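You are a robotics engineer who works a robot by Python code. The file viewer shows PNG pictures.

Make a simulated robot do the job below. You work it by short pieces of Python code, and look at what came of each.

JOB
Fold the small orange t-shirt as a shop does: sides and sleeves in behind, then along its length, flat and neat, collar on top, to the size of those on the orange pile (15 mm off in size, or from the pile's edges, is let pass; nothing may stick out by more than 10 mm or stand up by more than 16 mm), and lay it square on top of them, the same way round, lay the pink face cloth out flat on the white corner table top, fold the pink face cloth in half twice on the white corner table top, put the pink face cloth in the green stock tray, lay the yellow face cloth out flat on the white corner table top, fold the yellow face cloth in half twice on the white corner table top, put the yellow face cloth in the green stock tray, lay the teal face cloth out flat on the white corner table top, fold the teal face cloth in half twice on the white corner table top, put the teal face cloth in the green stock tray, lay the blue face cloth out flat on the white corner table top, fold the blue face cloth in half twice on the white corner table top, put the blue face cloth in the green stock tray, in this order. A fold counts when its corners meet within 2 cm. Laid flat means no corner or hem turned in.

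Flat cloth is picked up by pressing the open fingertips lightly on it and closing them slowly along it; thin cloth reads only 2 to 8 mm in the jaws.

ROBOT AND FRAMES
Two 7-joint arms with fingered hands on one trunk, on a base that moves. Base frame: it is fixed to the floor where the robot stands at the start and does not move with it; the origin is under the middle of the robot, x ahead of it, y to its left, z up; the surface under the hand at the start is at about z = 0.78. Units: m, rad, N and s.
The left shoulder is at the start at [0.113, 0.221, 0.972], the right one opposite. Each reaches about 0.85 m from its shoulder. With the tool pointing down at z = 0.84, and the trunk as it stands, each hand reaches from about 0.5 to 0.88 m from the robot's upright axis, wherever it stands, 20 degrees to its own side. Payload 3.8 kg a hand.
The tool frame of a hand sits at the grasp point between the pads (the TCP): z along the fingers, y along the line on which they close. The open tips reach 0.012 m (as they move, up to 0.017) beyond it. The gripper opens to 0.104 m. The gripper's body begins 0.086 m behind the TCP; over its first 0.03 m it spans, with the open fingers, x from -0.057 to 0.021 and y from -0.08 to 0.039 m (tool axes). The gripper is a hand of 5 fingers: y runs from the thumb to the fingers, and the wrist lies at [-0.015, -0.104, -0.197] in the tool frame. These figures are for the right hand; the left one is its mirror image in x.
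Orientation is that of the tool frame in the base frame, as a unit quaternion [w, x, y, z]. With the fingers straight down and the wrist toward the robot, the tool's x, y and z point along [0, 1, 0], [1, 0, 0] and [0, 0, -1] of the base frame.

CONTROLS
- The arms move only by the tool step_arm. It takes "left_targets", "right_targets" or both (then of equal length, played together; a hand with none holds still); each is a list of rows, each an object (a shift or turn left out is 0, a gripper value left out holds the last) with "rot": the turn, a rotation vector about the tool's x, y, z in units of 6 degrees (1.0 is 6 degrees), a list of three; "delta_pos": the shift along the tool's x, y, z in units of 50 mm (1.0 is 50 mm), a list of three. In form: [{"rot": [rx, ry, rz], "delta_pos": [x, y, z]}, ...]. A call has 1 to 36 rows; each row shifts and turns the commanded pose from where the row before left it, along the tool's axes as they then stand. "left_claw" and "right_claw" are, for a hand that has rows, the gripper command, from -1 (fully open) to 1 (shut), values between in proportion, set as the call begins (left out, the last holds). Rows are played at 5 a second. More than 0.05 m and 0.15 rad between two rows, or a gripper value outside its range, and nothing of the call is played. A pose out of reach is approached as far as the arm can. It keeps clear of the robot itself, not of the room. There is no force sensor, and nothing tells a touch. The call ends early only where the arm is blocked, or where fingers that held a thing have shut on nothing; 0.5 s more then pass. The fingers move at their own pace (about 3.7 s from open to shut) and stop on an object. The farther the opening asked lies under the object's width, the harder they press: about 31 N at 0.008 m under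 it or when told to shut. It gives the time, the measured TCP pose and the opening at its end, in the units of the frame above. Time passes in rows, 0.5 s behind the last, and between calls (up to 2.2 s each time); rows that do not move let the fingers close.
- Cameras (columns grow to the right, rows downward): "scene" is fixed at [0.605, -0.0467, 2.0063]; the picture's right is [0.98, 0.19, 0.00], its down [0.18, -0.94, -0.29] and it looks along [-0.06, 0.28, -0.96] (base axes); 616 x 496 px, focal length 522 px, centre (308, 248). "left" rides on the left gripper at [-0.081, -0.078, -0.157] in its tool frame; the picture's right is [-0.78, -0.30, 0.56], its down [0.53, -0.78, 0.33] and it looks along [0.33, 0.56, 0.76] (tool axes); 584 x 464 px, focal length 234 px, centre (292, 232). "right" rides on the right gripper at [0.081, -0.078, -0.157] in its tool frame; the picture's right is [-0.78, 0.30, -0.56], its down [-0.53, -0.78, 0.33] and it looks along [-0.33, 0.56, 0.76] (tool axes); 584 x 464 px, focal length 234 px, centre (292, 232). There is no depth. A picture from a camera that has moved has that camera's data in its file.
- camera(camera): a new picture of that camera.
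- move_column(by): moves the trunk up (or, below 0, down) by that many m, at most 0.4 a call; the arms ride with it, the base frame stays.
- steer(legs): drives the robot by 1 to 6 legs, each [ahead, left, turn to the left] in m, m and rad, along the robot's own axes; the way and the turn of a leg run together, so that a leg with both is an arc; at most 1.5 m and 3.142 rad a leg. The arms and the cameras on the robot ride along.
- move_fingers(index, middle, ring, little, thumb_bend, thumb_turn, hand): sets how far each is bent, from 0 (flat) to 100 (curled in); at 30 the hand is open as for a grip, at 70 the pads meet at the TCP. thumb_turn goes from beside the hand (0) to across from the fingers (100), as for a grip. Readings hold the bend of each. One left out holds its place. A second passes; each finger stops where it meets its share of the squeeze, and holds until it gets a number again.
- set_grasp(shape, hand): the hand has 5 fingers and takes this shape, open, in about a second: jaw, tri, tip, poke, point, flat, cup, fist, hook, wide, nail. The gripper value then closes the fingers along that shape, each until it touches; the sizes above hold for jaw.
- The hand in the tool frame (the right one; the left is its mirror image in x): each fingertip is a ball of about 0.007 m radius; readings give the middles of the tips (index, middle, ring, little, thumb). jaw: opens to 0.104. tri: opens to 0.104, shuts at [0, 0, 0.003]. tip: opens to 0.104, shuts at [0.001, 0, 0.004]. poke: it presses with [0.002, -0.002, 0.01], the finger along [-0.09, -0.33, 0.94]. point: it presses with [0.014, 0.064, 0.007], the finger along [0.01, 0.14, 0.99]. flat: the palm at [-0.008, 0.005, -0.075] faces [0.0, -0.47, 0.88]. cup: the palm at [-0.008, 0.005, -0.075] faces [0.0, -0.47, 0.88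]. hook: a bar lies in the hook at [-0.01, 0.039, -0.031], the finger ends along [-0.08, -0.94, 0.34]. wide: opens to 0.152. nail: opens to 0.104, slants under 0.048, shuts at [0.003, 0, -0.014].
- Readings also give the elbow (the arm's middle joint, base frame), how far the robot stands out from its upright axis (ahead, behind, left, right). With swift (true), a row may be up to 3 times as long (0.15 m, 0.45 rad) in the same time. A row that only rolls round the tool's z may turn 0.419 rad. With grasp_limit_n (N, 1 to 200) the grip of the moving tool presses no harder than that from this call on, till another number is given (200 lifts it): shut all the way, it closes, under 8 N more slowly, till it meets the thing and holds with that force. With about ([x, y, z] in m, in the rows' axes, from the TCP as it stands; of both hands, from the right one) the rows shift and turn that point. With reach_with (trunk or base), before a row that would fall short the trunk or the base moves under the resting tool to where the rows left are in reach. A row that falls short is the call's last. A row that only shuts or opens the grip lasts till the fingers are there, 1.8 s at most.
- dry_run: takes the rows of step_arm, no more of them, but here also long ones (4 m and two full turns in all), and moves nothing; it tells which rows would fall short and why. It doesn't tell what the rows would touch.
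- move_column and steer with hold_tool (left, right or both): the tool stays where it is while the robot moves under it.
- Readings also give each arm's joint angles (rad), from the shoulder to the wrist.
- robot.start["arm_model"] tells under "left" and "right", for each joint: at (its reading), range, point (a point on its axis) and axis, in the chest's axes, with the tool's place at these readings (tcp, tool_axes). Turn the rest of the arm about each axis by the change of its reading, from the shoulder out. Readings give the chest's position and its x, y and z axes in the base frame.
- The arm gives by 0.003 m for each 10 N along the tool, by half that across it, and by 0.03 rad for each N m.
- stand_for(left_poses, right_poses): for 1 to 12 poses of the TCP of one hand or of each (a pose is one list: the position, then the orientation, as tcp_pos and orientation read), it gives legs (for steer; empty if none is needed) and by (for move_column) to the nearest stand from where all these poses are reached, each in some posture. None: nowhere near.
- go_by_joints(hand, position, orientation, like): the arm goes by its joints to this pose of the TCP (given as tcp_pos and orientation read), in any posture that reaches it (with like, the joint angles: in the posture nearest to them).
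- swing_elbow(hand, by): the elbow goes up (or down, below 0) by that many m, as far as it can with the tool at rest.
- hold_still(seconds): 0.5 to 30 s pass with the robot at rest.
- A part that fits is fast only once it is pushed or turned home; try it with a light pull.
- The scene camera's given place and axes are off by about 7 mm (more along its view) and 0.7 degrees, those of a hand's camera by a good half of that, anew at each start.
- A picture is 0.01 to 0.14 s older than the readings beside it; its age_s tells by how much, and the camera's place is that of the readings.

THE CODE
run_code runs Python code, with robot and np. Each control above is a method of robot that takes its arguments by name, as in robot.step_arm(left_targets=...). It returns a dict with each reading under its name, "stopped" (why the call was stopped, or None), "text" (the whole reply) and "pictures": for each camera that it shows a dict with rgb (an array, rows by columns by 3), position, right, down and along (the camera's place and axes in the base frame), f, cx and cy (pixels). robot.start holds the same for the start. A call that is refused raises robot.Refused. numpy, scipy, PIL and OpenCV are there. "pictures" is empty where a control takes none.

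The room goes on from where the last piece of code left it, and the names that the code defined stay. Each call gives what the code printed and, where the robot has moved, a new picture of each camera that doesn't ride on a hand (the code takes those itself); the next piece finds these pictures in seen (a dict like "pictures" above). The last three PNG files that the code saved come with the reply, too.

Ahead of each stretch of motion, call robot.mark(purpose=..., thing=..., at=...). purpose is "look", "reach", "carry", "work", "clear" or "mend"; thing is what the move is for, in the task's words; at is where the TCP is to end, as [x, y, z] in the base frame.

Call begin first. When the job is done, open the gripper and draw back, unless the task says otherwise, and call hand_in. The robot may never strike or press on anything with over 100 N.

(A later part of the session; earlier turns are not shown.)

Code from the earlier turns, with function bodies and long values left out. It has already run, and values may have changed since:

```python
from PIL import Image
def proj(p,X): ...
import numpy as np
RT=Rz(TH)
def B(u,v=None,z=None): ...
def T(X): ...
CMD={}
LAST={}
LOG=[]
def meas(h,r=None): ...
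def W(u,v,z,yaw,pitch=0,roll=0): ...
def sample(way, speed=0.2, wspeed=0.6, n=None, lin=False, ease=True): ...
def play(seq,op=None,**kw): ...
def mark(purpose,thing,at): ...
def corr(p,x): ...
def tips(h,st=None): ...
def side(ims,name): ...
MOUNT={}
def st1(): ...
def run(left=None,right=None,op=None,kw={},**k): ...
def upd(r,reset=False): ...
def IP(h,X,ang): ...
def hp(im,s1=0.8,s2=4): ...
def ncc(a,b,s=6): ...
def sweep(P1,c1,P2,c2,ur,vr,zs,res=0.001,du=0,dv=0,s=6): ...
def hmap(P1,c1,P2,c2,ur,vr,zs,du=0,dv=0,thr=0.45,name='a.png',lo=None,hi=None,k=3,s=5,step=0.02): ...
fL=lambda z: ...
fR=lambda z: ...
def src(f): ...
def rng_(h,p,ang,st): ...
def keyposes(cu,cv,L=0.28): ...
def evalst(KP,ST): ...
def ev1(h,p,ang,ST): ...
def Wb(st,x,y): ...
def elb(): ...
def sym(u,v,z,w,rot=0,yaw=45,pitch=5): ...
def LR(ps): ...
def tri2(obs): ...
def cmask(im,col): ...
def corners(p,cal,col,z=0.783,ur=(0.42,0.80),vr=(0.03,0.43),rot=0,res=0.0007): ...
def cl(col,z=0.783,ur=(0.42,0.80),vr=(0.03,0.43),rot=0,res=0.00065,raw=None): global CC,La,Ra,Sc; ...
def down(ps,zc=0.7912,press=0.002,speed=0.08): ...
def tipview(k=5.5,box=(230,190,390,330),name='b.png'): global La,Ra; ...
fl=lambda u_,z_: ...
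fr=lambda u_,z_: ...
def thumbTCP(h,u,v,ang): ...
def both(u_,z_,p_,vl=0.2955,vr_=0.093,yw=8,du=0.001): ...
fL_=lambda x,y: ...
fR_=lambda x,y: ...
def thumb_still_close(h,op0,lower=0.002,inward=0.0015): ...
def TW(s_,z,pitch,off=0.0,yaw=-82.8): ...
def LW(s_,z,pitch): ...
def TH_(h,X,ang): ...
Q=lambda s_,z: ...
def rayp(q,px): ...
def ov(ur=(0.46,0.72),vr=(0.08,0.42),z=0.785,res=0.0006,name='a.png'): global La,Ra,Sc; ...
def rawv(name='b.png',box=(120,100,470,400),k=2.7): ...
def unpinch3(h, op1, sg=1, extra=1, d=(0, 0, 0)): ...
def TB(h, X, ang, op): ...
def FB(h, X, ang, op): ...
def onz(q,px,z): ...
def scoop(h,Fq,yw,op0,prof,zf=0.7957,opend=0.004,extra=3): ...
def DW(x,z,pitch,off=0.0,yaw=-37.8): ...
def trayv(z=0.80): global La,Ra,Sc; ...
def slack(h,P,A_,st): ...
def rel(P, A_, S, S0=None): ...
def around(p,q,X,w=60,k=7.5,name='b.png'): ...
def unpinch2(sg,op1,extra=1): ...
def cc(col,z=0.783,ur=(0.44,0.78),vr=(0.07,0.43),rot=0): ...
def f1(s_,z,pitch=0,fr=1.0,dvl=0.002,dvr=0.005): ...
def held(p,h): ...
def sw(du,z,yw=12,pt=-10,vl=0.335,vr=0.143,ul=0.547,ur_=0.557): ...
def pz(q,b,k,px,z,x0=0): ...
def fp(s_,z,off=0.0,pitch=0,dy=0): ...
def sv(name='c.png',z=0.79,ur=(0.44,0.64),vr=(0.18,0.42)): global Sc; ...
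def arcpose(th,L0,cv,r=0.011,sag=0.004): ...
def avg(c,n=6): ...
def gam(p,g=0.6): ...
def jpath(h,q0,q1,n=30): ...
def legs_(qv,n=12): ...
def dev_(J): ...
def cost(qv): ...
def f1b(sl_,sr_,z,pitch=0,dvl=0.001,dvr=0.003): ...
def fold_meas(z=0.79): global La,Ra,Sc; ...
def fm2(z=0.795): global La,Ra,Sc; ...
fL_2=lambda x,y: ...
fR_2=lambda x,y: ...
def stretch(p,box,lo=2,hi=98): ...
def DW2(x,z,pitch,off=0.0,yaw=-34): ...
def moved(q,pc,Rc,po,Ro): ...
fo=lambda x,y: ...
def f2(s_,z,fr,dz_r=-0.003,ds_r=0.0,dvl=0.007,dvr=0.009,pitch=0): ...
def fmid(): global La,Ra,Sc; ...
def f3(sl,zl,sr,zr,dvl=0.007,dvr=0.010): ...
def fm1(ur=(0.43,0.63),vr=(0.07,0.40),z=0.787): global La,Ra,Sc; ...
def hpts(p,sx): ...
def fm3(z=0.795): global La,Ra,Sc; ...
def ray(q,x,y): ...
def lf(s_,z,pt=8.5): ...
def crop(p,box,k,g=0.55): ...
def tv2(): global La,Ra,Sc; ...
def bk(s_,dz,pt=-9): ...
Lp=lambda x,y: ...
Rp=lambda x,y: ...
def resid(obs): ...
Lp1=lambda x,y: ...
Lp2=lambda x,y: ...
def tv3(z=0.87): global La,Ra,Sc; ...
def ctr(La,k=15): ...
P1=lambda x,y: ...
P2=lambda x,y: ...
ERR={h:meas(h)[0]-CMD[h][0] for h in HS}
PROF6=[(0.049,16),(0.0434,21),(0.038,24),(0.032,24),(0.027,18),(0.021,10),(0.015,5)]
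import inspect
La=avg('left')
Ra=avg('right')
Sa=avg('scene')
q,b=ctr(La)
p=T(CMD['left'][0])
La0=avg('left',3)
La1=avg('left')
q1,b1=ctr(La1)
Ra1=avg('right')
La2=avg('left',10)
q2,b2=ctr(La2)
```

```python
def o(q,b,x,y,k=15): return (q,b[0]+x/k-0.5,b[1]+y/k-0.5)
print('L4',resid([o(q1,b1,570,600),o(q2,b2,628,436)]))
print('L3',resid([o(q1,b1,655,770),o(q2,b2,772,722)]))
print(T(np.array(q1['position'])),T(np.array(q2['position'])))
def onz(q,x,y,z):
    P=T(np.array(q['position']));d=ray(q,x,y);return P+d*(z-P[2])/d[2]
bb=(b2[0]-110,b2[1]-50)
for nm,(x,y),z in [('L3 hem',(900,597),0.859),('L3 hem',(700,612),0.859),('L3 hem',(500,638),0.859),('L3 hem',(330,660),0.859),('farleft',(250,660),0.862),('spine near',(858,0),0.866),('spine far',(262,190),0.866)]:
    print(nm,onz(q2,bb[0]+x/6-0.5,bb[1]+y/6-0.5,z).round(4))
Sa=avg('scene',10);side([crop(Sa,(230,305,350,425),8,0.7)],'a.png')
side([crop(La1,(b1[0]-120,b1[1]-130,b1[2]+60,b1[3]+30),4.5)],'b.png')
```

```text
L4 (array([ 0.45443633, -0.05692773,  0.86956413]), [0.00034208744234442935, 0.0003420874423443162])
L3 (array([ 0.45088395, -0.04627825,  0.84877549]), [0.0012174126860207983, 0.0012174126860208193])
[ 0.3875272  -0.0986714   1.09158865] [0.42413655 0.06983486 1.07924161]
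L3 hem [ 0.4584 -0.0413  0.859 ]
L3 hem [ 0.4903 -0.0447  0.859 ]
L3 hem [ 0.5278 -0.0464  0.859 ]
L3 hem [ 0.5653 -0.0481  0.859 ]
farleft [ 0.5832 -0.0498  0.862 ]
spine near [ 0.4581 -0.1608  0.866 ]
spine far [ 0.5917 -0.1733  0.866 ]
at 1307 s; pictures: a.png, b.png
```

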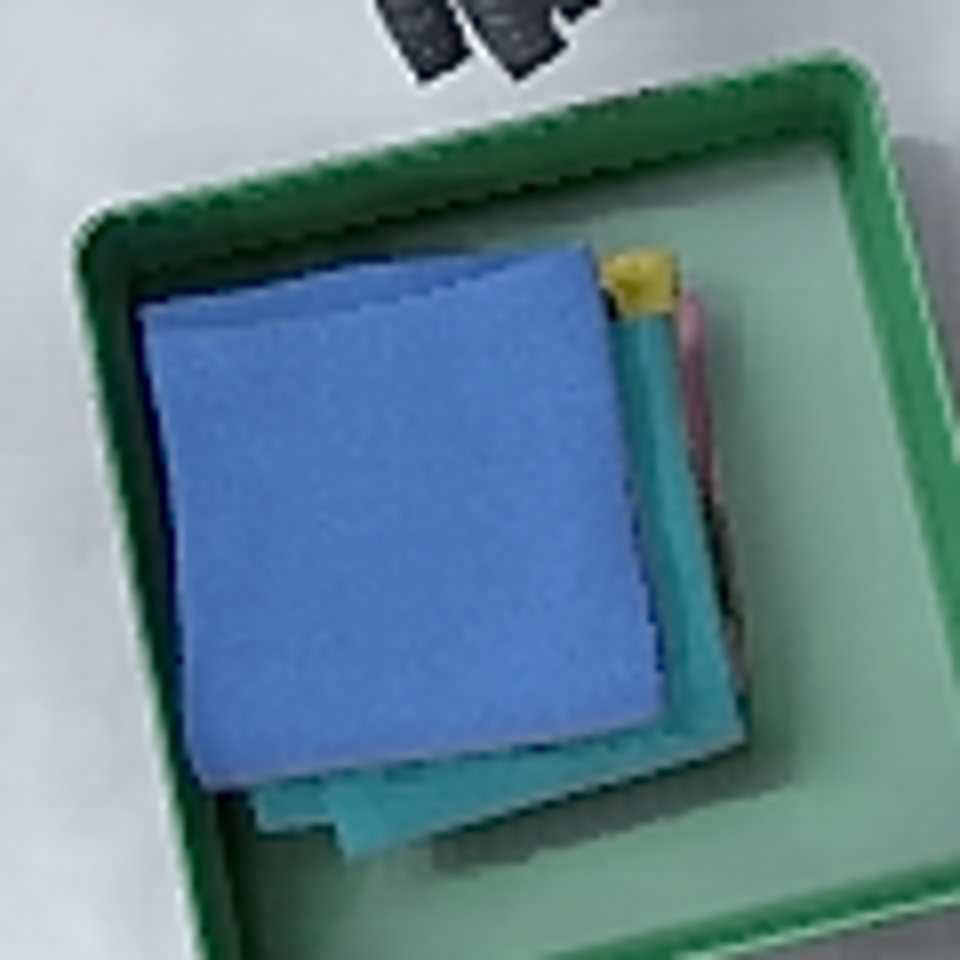

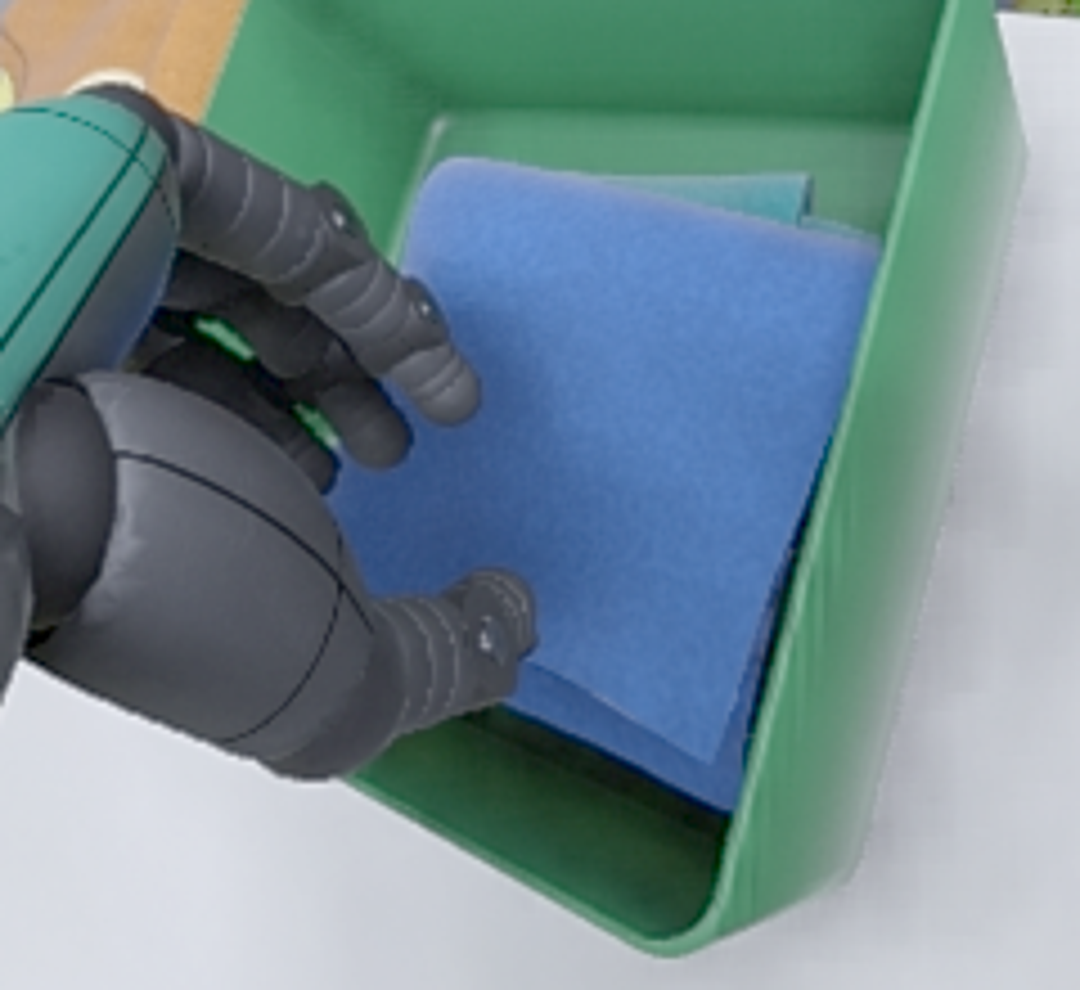

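```python
def hemfit(qa,ba,pts,qb,bb_,l0,l1,k=15):
    out=[]
    A0=np.array([bb_[0]+l0[0]/k-0.5,bb_[1]+l0[1]/k-0.5]);A1=np.array([bb_[0]+l1[0]/k-0.5,bb_[1]+l1[1]/k-0.5]);dd=(A1-A0)/np.linalg.norm(A1-A0)
    for x,y in pts:
        best=None
        for z in np.arange(0.83,0.89,0.0005):
            X=onz(qa,ba[0]+x/k-0.5,ba[1]+y/k-0.5,z);c=np.array(proj(qb,B(X)))[:2];e=abs(np.cross(np.r_[dd,0],np.r_[c-A0,0])[2])
            if best is None or e<best[0]: best=(e,X,(c-np.array(bb_[:2])+0.5)*k)
        out.append(best);print((x,y),best[1].round(4),best[2].round())
    return out
_=hemfit(q2,b2,[(0,805),(300,762),(590,738)],q1,b1,(0,450),(630,762))
print('L4 hem')
_=hemfit(q2,b2,[(0,512),(220,437),(420,432),(620,436)],q1,b1,(0,270),(570,600))
# rim of the left wall
for x,y in [(860,612),(700,655),(500,715),(290,775)]:
    print('rim',onz(q2,bb[0]+x/6-0.5,bb[1]+y/6-0.5,0.885).round(4))
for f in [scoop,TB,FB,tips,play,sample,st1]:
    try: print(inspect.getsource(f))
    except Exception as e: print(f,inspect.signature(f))
print(PROF6, MOUNT)
```

```text
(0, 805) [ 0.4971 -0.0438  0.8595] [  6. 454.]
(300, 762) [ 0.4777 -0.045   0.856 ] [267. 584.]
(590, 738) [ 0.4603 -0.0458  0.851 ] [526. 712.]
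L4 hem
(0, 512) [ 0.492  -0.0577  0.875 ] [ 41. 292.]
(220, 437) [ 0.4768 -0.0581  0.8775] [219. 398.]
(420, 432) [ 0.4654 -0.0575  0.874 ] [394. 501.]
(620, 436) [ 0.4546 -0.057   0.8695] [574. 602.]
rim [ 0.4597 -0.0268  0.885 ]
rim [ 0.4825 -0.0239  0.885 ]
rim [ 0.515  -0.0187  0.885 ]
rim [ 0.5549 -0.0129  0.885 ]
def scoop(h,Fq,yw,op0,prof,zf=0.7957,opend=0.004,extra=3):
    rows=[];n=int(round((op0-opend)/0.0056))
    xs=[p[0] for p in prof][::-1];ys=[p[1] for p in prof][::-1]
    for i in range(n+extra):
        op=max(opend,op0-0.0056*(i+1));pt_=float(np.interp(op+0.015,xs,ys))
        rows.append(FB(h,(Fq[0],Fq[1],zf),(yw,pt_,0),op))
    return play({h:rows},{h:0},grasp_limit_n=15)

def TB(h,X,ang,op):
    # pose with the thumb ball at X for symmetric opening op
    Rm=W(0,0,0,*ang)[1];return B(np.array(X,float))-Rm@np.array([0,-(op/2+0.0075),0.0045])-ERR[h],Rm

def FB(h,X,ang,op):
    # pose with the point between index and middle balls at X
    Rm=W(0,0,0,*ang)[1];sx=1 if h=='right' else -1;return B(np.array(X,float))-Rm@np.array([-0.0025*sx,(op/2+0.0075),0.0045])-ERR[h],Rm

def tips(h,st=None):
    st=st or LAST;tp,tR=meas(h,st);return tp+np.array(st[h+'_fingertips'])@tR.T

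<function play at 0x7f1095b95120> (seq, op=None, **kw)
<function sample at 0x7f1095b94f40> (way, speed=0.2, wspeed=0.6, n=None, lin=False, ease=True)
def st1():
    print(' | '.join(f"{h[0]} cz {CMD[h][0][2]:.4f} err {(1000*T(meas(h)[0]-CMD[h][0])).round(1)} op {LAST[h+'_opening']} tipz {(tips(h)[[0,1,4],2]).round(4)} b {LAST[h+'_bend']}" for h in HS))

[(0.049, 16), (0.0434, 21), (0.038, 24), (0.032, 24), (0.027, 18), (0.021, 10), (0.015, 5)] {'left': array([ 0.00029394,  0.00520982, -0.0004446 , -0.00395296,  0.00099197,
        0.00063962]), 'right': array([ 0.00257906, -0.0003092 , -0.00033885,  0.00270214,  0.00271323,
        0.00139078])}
at 1307 s; pictures: none, as the robot has not moved
```

```python
def TH(X,ang,th=(0,-0.06,0.002),e=None):
    Rm=W(0,0,0,*ang)[1];return B(np.array(X,float))-Rm@np.array(th)-(ERR['left'] if e is None else e),Rm
print(T(ERR['left']),T(meas('left')[0]-CMD['left'][0]))
ang=(-68,2,0)
tg=TH((0.495,-0.0345,0.897),ang)
mark('mend','blue face cloth',TH((0.495,-0.0345,0.857),ang))
r=robot.move_fingers(index=4,middle=4,ring=4,little=4,thumb_bend=30,hand='left');upd(r)
print(r['left_bend'],r['left_fingertips'])
r=run(left=[TH((0.497,-0.01,0.922),(-66,1,0)),tg],speed=0.1)
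print(r['left_bend'],(tips('left')@RT).round(4));st1()
La=avg('left',4);Ra=avg('right',4)
side([crop(La,(150,130,450,430),3)],'a.png');side([crop(Ra,(150,50,330,230),5)],'b.png')
```

```text
[ 0.00183156 -0.00098883 -0.0011    ] [ 0.00110357 -0.00099449 -0.0021    ]
[37.0, 35.0, 36.0, 40.0, 32.0, 100.0] [[-0.0076, 0.0496, 0.0042], [0.0106, 0.0512, 0.0071], [0.0277, 0.0514, 0.0014], [0.0447, 0.0508, -0.0156], [0.0059, -0.0565, 0.0024]]
[5.0, 6.0, 5.0, 5.0, 31.0, 100.0] [[ 0.5399 -0.179   0.9242]
 [ 0.563  -0.1765  0.9168]
 [ 0.5804 -0.164   0.923 ]
 [ 0.5912 -0.1384  0.937 ]
 [ 0.4999 -0.0336  0.8979]]
l cz 0.9022 err [ 0.6 -1.5 -1.5] op 0.1381 tipz [0.9242 0.9168 0.8979] b [5.0, 6.0, 5.0, 5.0, 31.0, 100.0] | r cz 1.0005 err [ 1.2 -0.4 -0.9] op 0.0411 tipz [0.9969 0.9969 0.9953] b [54.0, 54.0, 54.0, 55.0, 53.0, 100.0]
at 1311 s; pictures: scene, a.png, b.png
```

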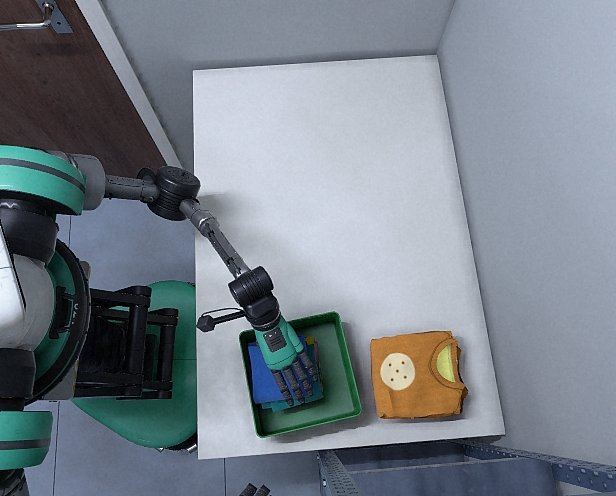

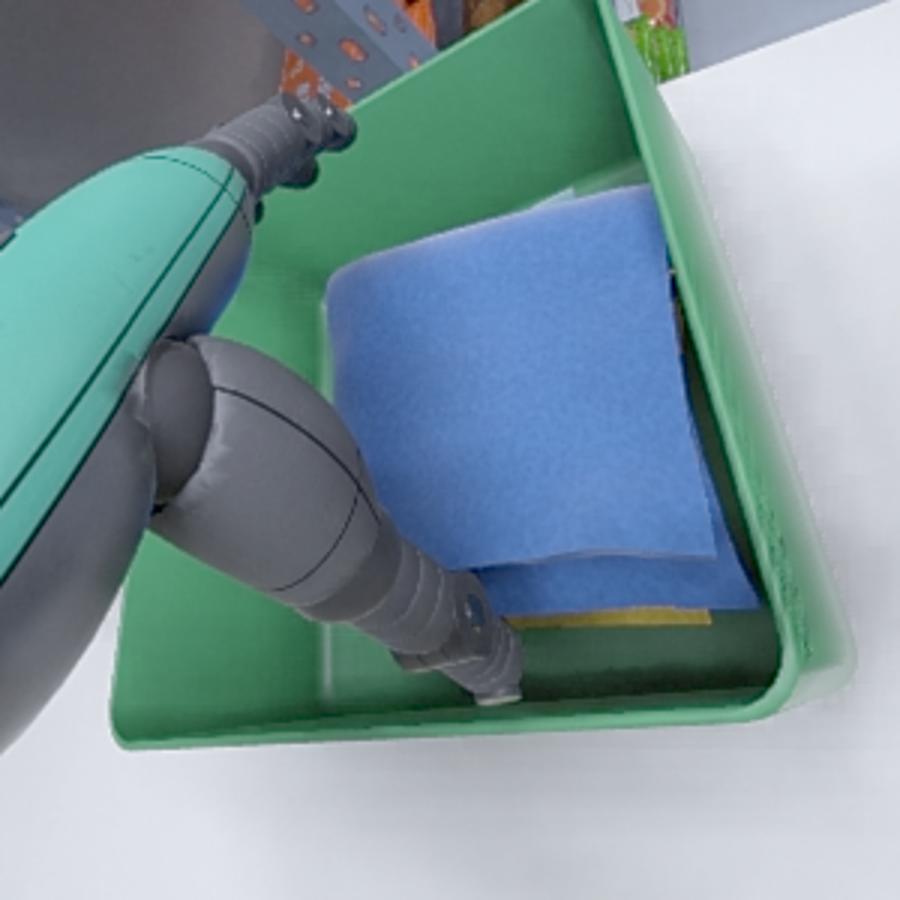

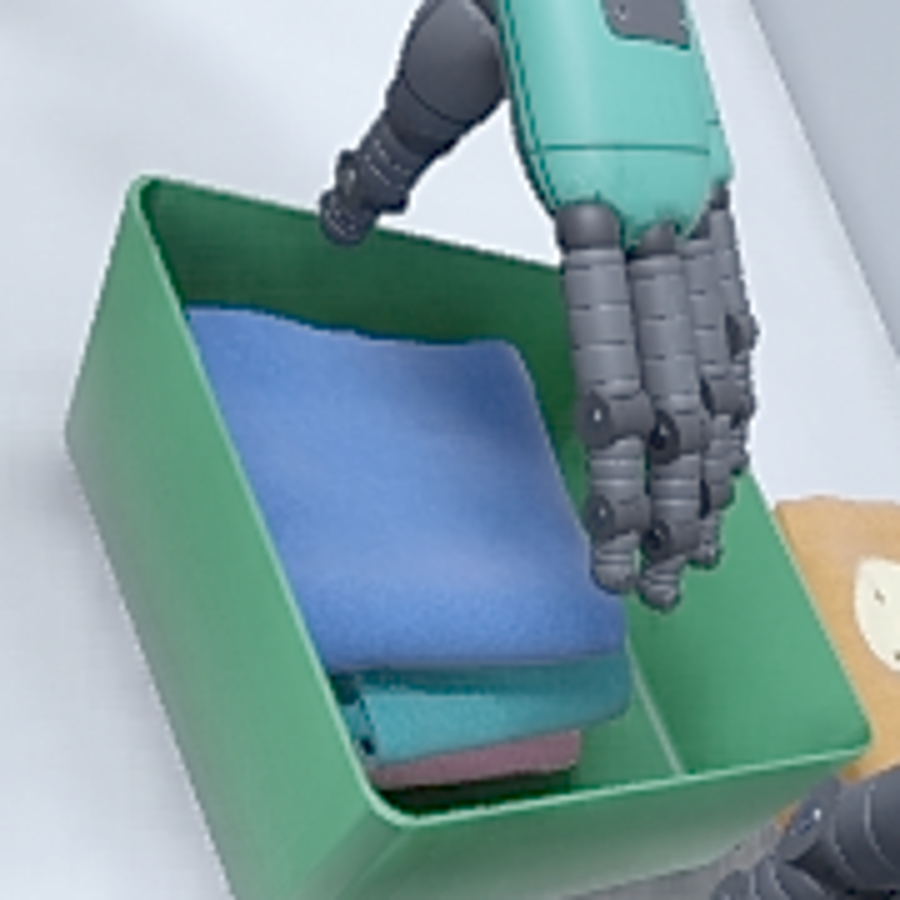

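```python
q3=corr(La,MOUNT['left']);b3=(150,130)
print('L4',resid([o(q1,b1,570,600),o(q2,b2,628,436),o(q3,b3,716,557,3)]))
print('L3',resid([o(q2,b2,772,722),o(q3,b3,761,608,3),o(q1,b1,660,775)]))
th=LAST['left_fingertips'][4];print(th)
E=meas('left')[0]-CMD['left'][0]
ang=(-68,14,0)
r=run(left=[TH((0.496,-0.0345,0.880),(-68,10,0),th,E),TH((0.496,-0.0345,0.857),ang,th,E)],speed=0.05)
print((tips('left')@RT).round(4))
La=avg('left',4);Ra=avg('right',4);q4,b4=ctr(La);print(b4)
bx=(b4[0]-60,b4[1]-40,b4[2]+30,b4[3]+30)
side([crop(La,bx,7)],'a.png');side([crop(Ra,(150,50,330,230),5)],'b.png')
```

```text
L4 (array([ 0.45453342, -0.05641689,  0.86980714]), [0.0006295952607029201, 0.0005249360271975801, 0.0008545024840563278])
L3 (array([ 0.45062011, -0.04584842,  0.84898764]), [0.0009456383721799494, 0.0005978891911793282, 0.001176590614406031])
[0.0062, -0.0589, 0.0007]
[[ 0.5328 -0.1716  0.9139]
 [ 0.5564 -0.1725  0.9097]
 [ 0.5739 -0.1572  0.9139]
 [ 0.5836 -0.1292  0.923 ]
 [ 0.4962 -0.0342  0.8572]]
(320, 272, 380, 332)
at 1312 s; pictures: scene, a.png, b.png
```

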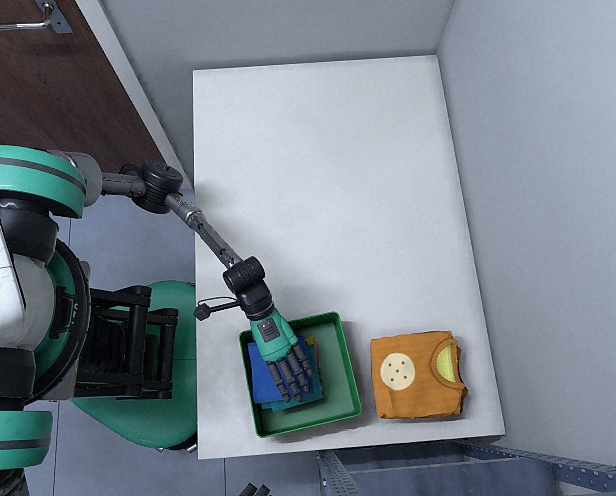

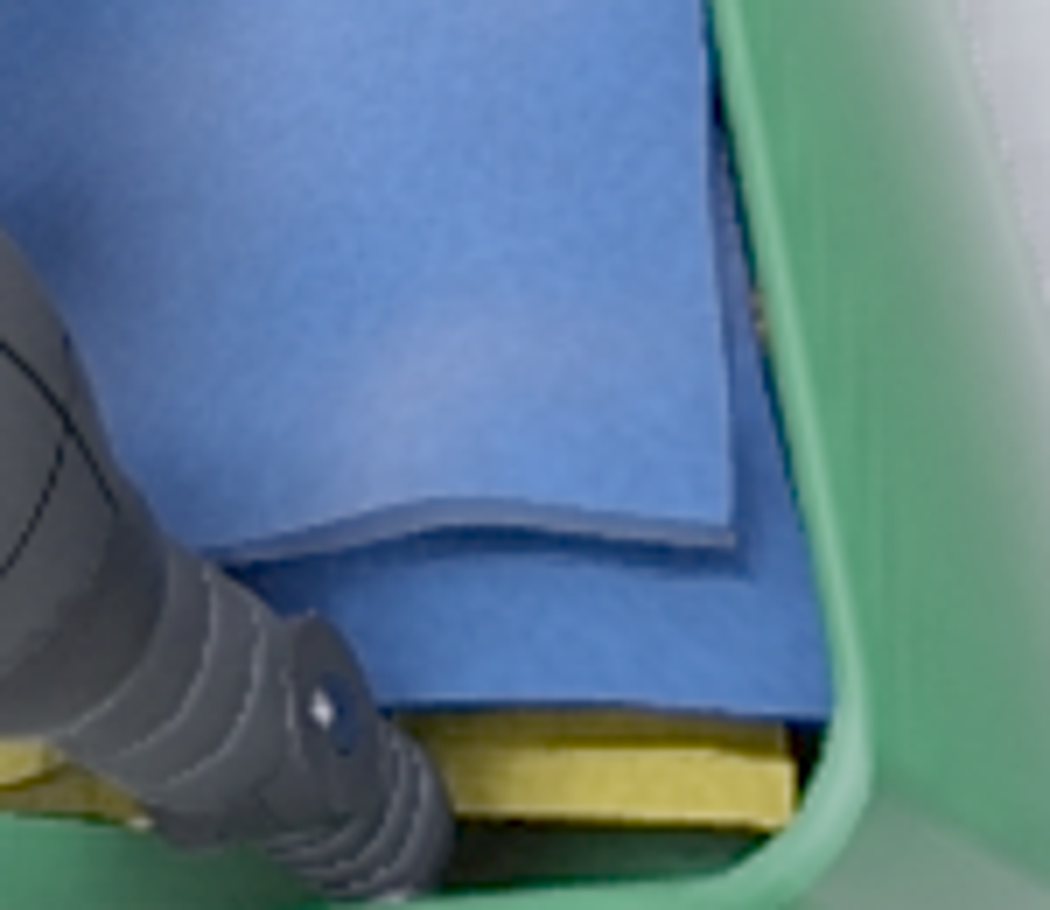

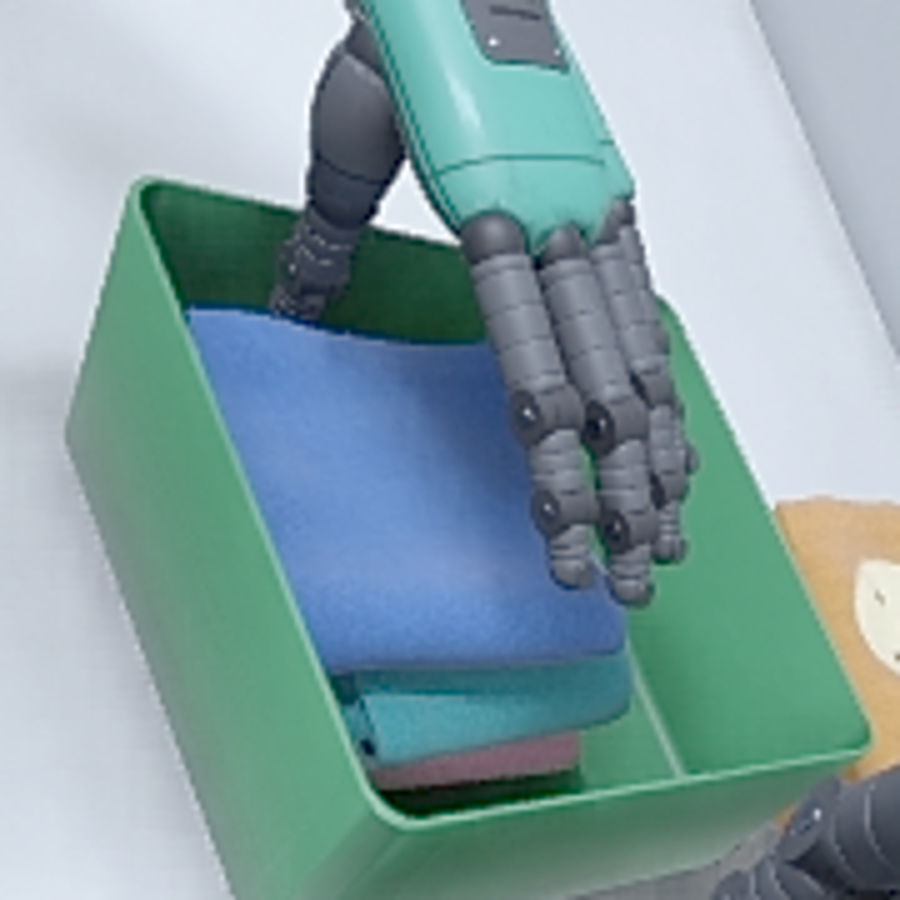

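```python
Lb4=La;Rb4=Ra
r=run(left=[TH((0.497,-0.0445,0.8575),ang,th,E)],speed=0.015)
print((tips('left')@RT).round(4)[4])
La=avg('left',4);Ra=avg('right',4);q5,b5=ctr(La);print(b5)
bx5=(b5[0]-60,b5[1]-40,b5[2]+30,b5[3]+30)
side([crop(La,bx5,7)],'a.png');side([crop(Rb4,(180,100,300,220),6),crop(Ra,(180,100,300,220),6)],'b.png')
```

```text
[ 0.4975 -0.0446  0.8577]
(322, 289, 382, 349)
at 1313 s; pictures: scene, a.png, b.png
```

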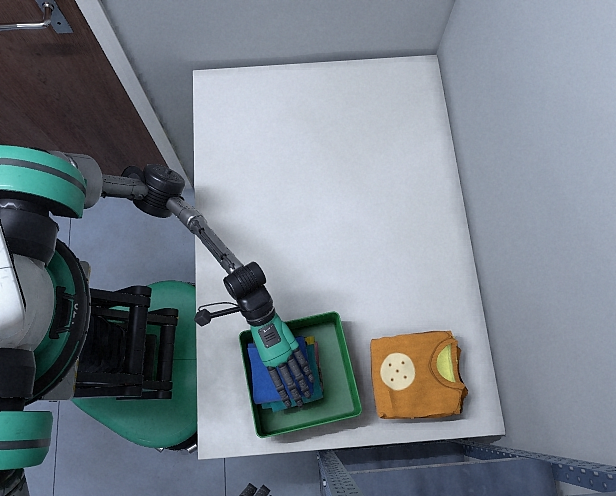

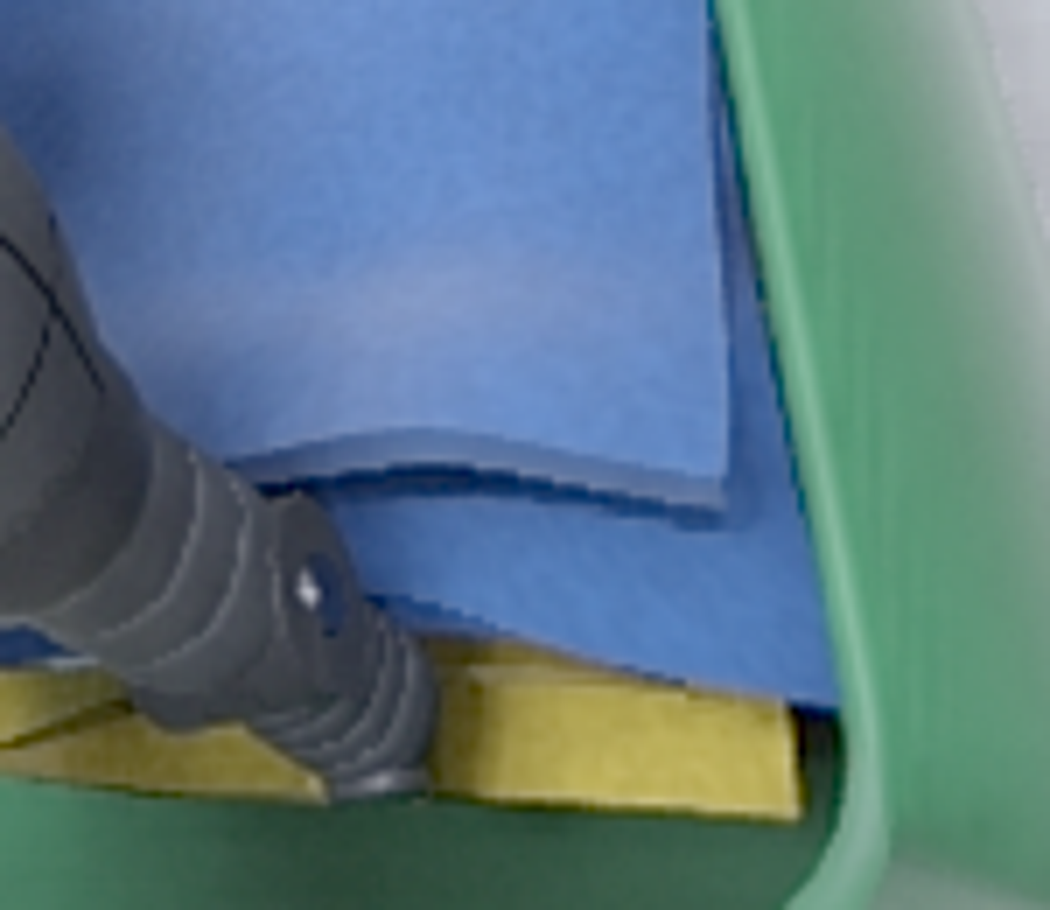

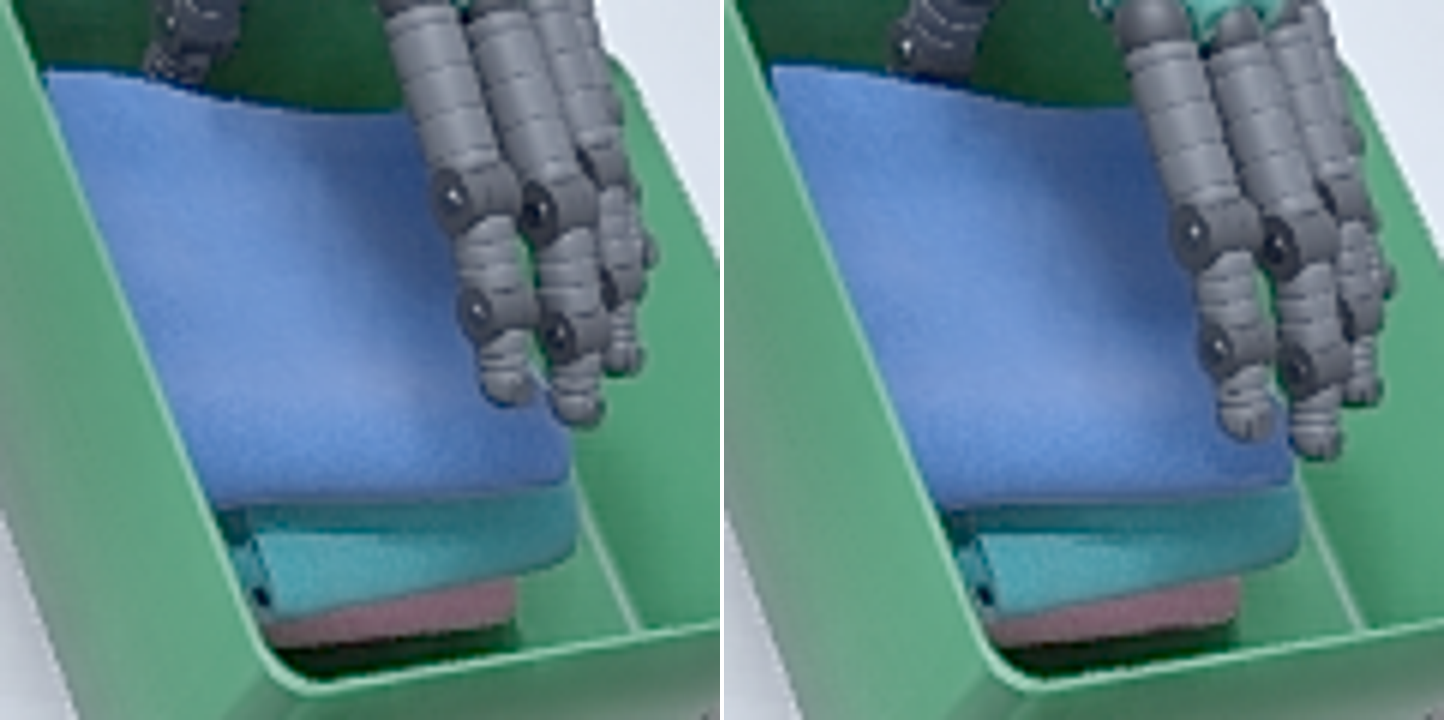

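```python
def bluemask(p):
    a=np.asarray(p['rgb']).astype(float);r_,g_,b_=a[...,0],a[...,1],a[...,2]
    return np.clip(((b_-g_)/(b_+1)-0.10)/0.10,0,1)*(b_>50)
from scipy.ndimage import map_coordinates
def slab(p,q,u0,vs,zs):
    VV,ZZ=np.meshgrid(vs,zs);X=np.stack([np.full_like(VV,u0),VV,ZZ],-1)@RT.T
    d=X-np.array(q['position']);zc=d@np.array(q['along']);x=q['cx']+q['f']*(d@np.array(q['right']))/zc;y=q['cy']+q['f']*(d@np.array(q['down']))/zc
    return np.stack([map_coordinates(np.asarray(p['rgb'])[...,c].astype(float),[y,x],order=1) for c in range(3)],-1)
vs=np.arange(-0.13,-0.21,-0.0004);zs=np.arange(0.895,0.835,-0.0004)
qr=corr(Ra1,MOUNT['right'])
print(np.allclose(B(np.array([1.,0,0])),np.array([1.,0,0])@RT.T), T(np.array(qr['position'])))
rows=[]
from PIL import ImageDraw
for u0 in (0.475,0.50,0.53,0.56):
    ims=[slab(La2,q2,u0,vs,zs),slab(La1,q1,u0,vs,zs),slab(Sa,Sa,u0,vs,zs),slab(Ra1,qr,u0,vs,zs)]
    ims.append(np.mean(ims,0))
    rows.append(np.concatenate(ims,1))
I=Image.fromarray(np.clip(255*(np.concatenate(rows,0)/255)**0.7,0,255).astype(np.uint8));I=I.resize((int(I.width*1.4),int(I.height*1.4)))
d=ImageDraw.Draw(I)
for i in range(4):
    for z in (0.88,0.87,0.86,0.85):
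        y=(i*len(zs)+(0.895-z)/0.0004)*1.4;d.line([(0,y),(I.width,y)],fill=(255,255,255),width=1);d.text((2,y),str(z),fill='yellow')
for j in range(5):
    for v in (-0.15,-0.16,-0.17,-0.18,-0.19):
        x=(j*len(vs)+(-0.13-v)/0.0004)*1.4;d.line([(x,0),(x,I.height)],fill=(255,200,200),width=1);d.text((x,0),str(v)[2:],fill='yellow')
I.save('a.png')
```

```text
True [ 0.32925436 -0.36553209  1.15324015]
at 1313 s; pictures: a.png
```

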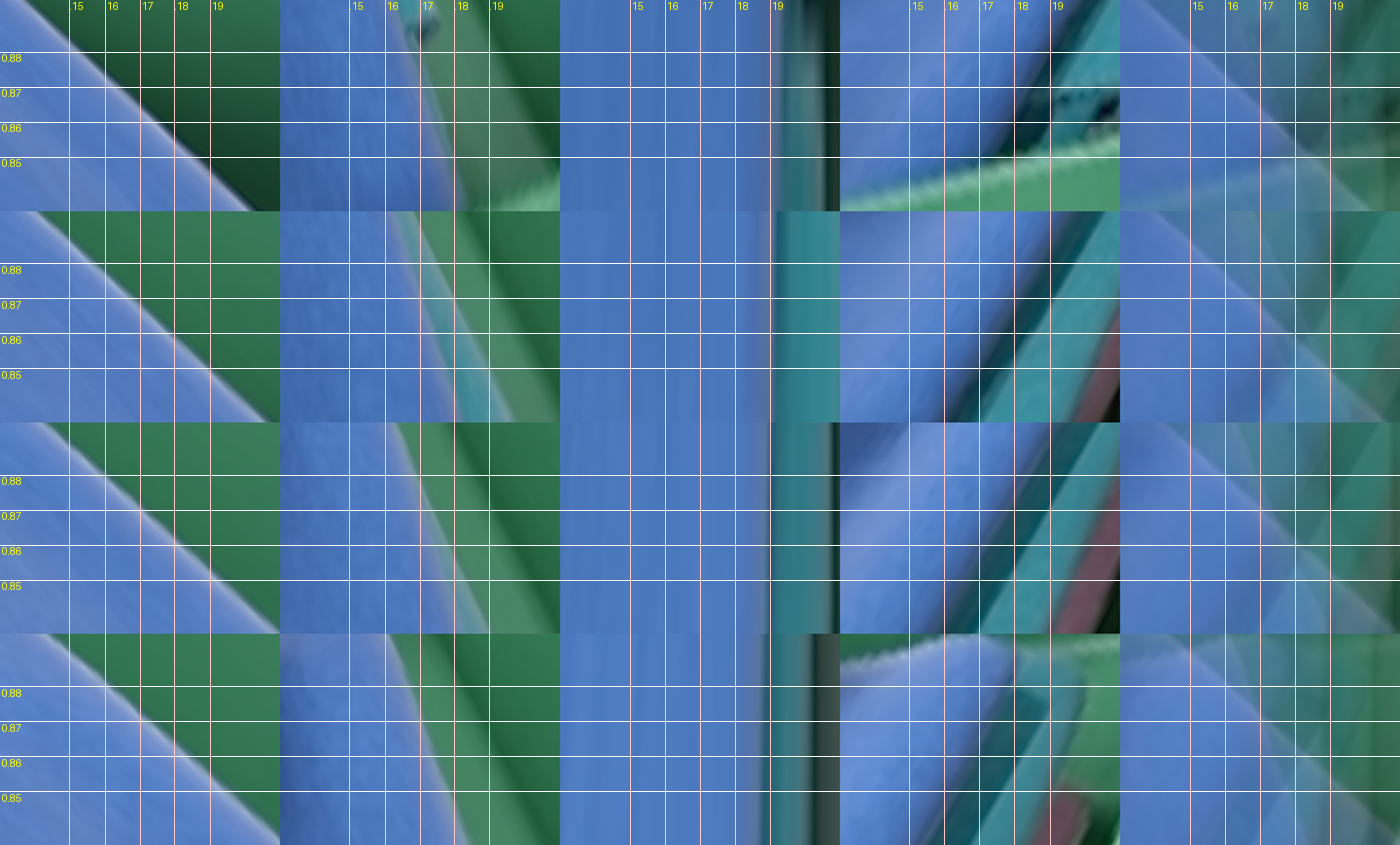

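```python
mark('mend','blue face cloth',W(0.49,-0.166,0.877,-68,4))
r=run(left=[TH((0.496,-0.036,0.860),ang,th,E),TH((0.496,-0.036,0.885),(-68,11,0),th,E),TH((0.485,-0.055,0.908),(-68,6,0),th,E)],speed=0.07)
print(T(CMD['left'][0]))
La=avg('left',4);q6,b6=ctr(La);side([crop(La,(b6[0]-60,b6[1]-40,b6[2]+30,b6[3]+30),7)],'a.png');La6=La
r=robot.set_grasp(shape='poke',hand='left');upd(r)
print(r['left_bend'],r['left_fingertips'],(tips('left')@RT).round(4))
```

```text
[ 0.50059387 -0.1100748   0.91634564]
[67.0, 90.0, 93.0, 92.0, 100.0, 96.0] [[-0.0022, 0.0062, 0.0049], [0.0092, -0.0032, -0.0419], [0.0255, -0.0076, -0.0519], [0.0388, -0.0086, -0.0558], [-0.0091, 0.0004, -0.0387]] [[ 0.5016 -0.1189  0.9111]
 [ 0.5067 -0.1012  0.9566]
 [ 0.5198 -0.0901  0.9661]
 [ 0.5316 -0.0838  0.9698]
 [ 0.4912 -0.1117  0.9538]]
at 1316 s; pictures: scene, a.png
```

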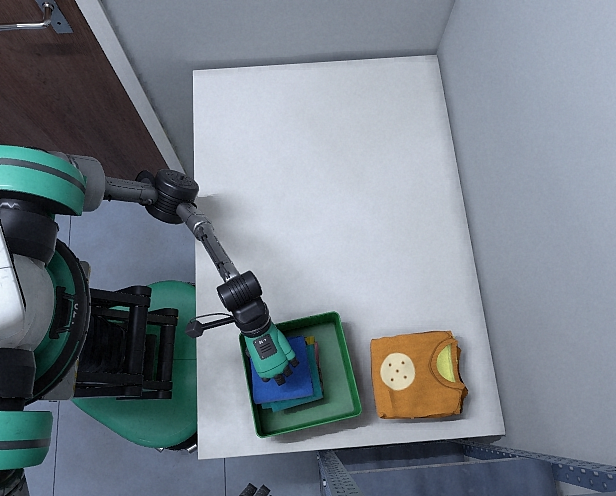

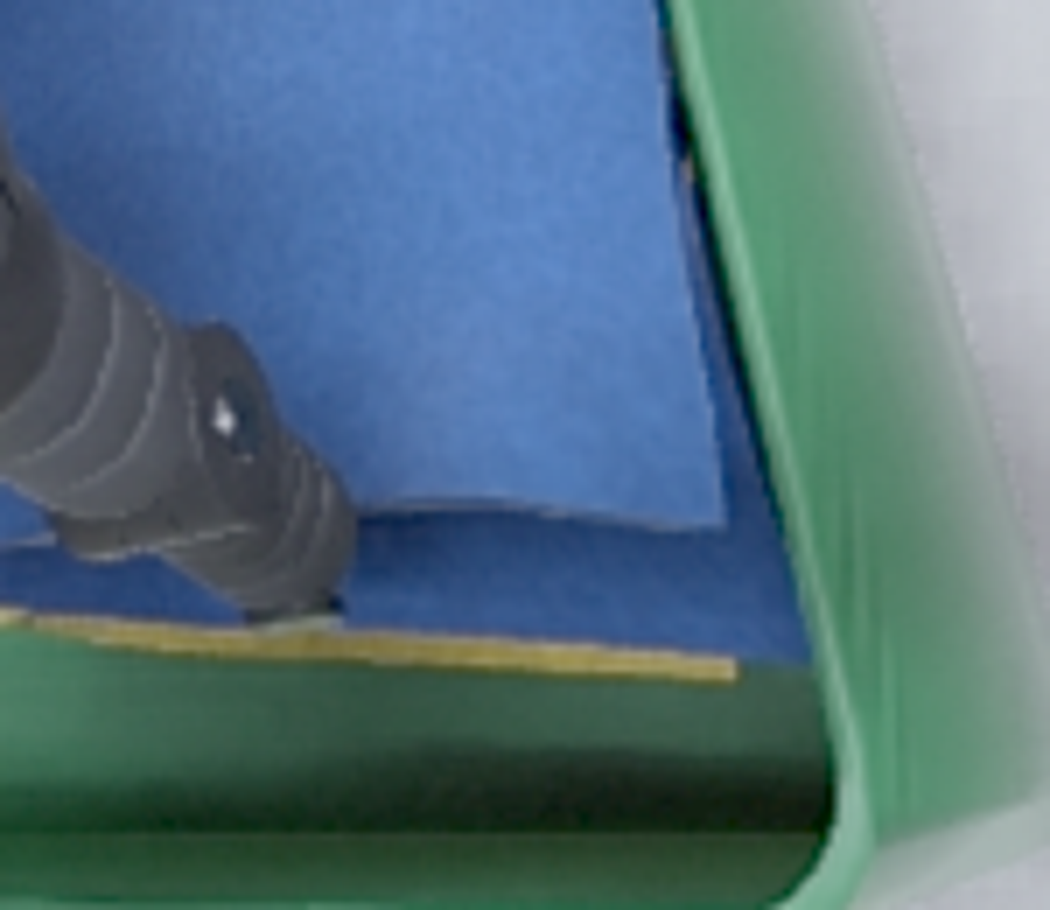

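```python
Rref=avg('right',8);Sref=avg('scene',8)
ix=[-0.002,0.001,0.004];ang=(-66,4,0)
E=meas('left')[0]-CMD['left'][0]
r=run(left=[TH((0.49,-0.152,0.893),ang,ix,E),TH((0.488,-0.159,0.881),ang,ix,E)],speed=0.06)
print(r['left_fingertips'][0],(tips('left')@RT).round(4)[0])
La=avg('left',6);Ra=avg('right',8);La7=La;Ra7=Ra
side([crop(La,(200,180,440,440),4)],'a.png');side([crop(Rref,(180,100,300,220),6),crop(Ra,(180,100,300,220),6)],'b.png')
```

```text
[-0.0023, 0.0003, 0.0032] [ 0.4873 -0.1576  0.8814]
at 1318 s; pictures: scene, a.png, b.png
```

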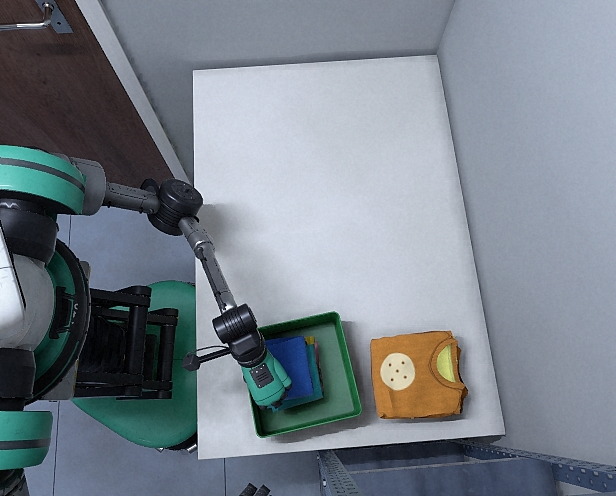

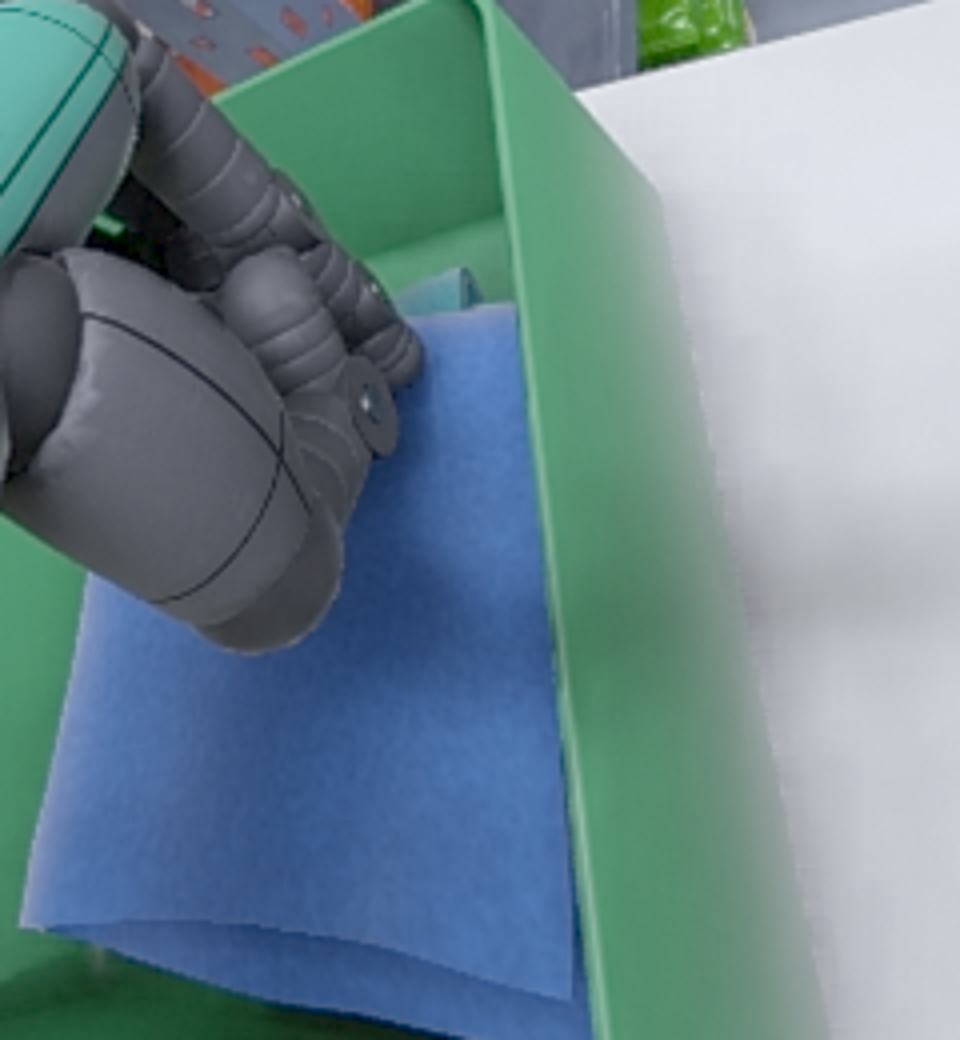

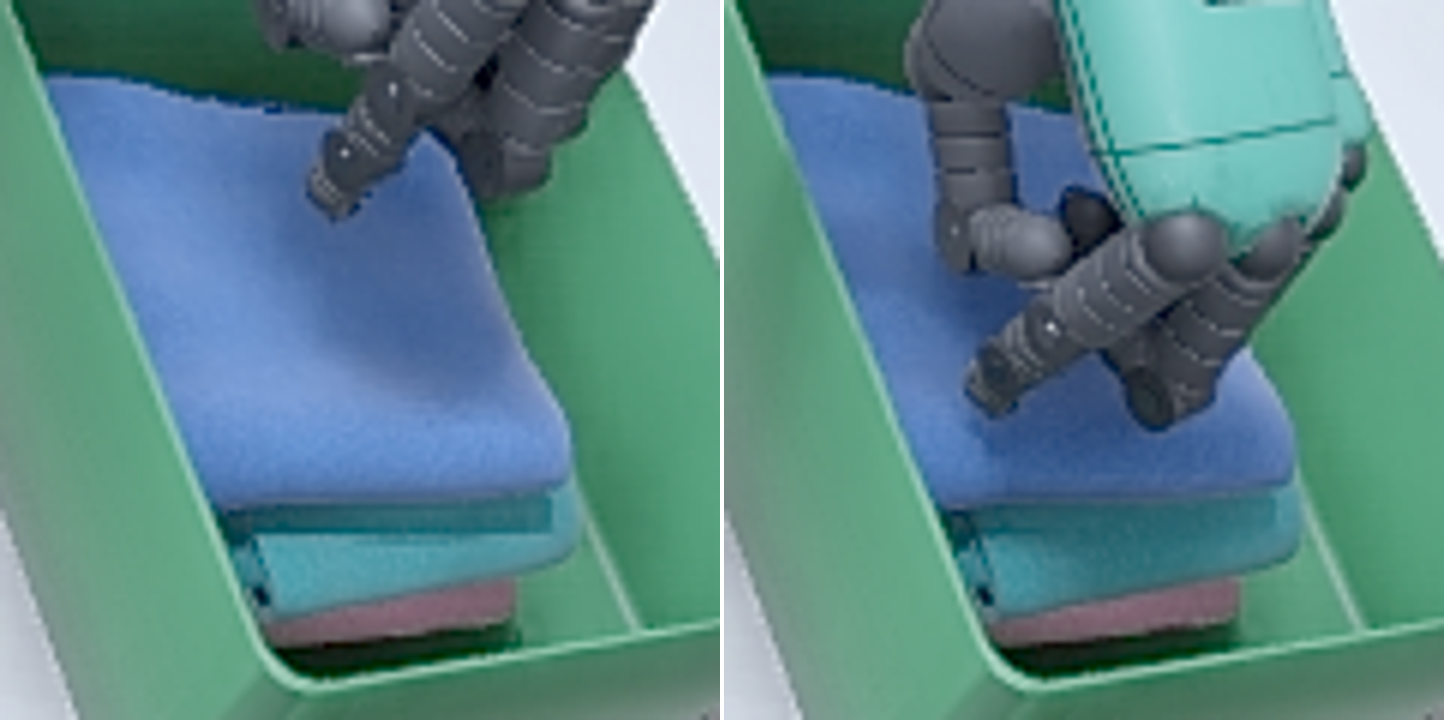

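```python
ix=LAST['left_fingertips'][0];E=meas('left')[0]-CMD['left'][0]
r=run(left=[TH((0.487,-0.160,0.8735),ang,ix,E)],speed=0.02)
print(r['left_fingertips'][0],(tips('left')@RT).round(4)[0])
La=avg('left',6);Ra=avg('right',8)
side([crop(La,(200,200,440,464),4)],'a.png');side([crop(Ra7,(200,140,290,215),8),crop(Ra,(200,140,290,215),8)],'b.png')
La8=La;Ra8=Ra
```

```text
[-0.0023, 0.0003, 0.0032] [ 0.4876 -0.1606  0.8734]
at 1319 s; pictures: scene, a.png, b.png
```

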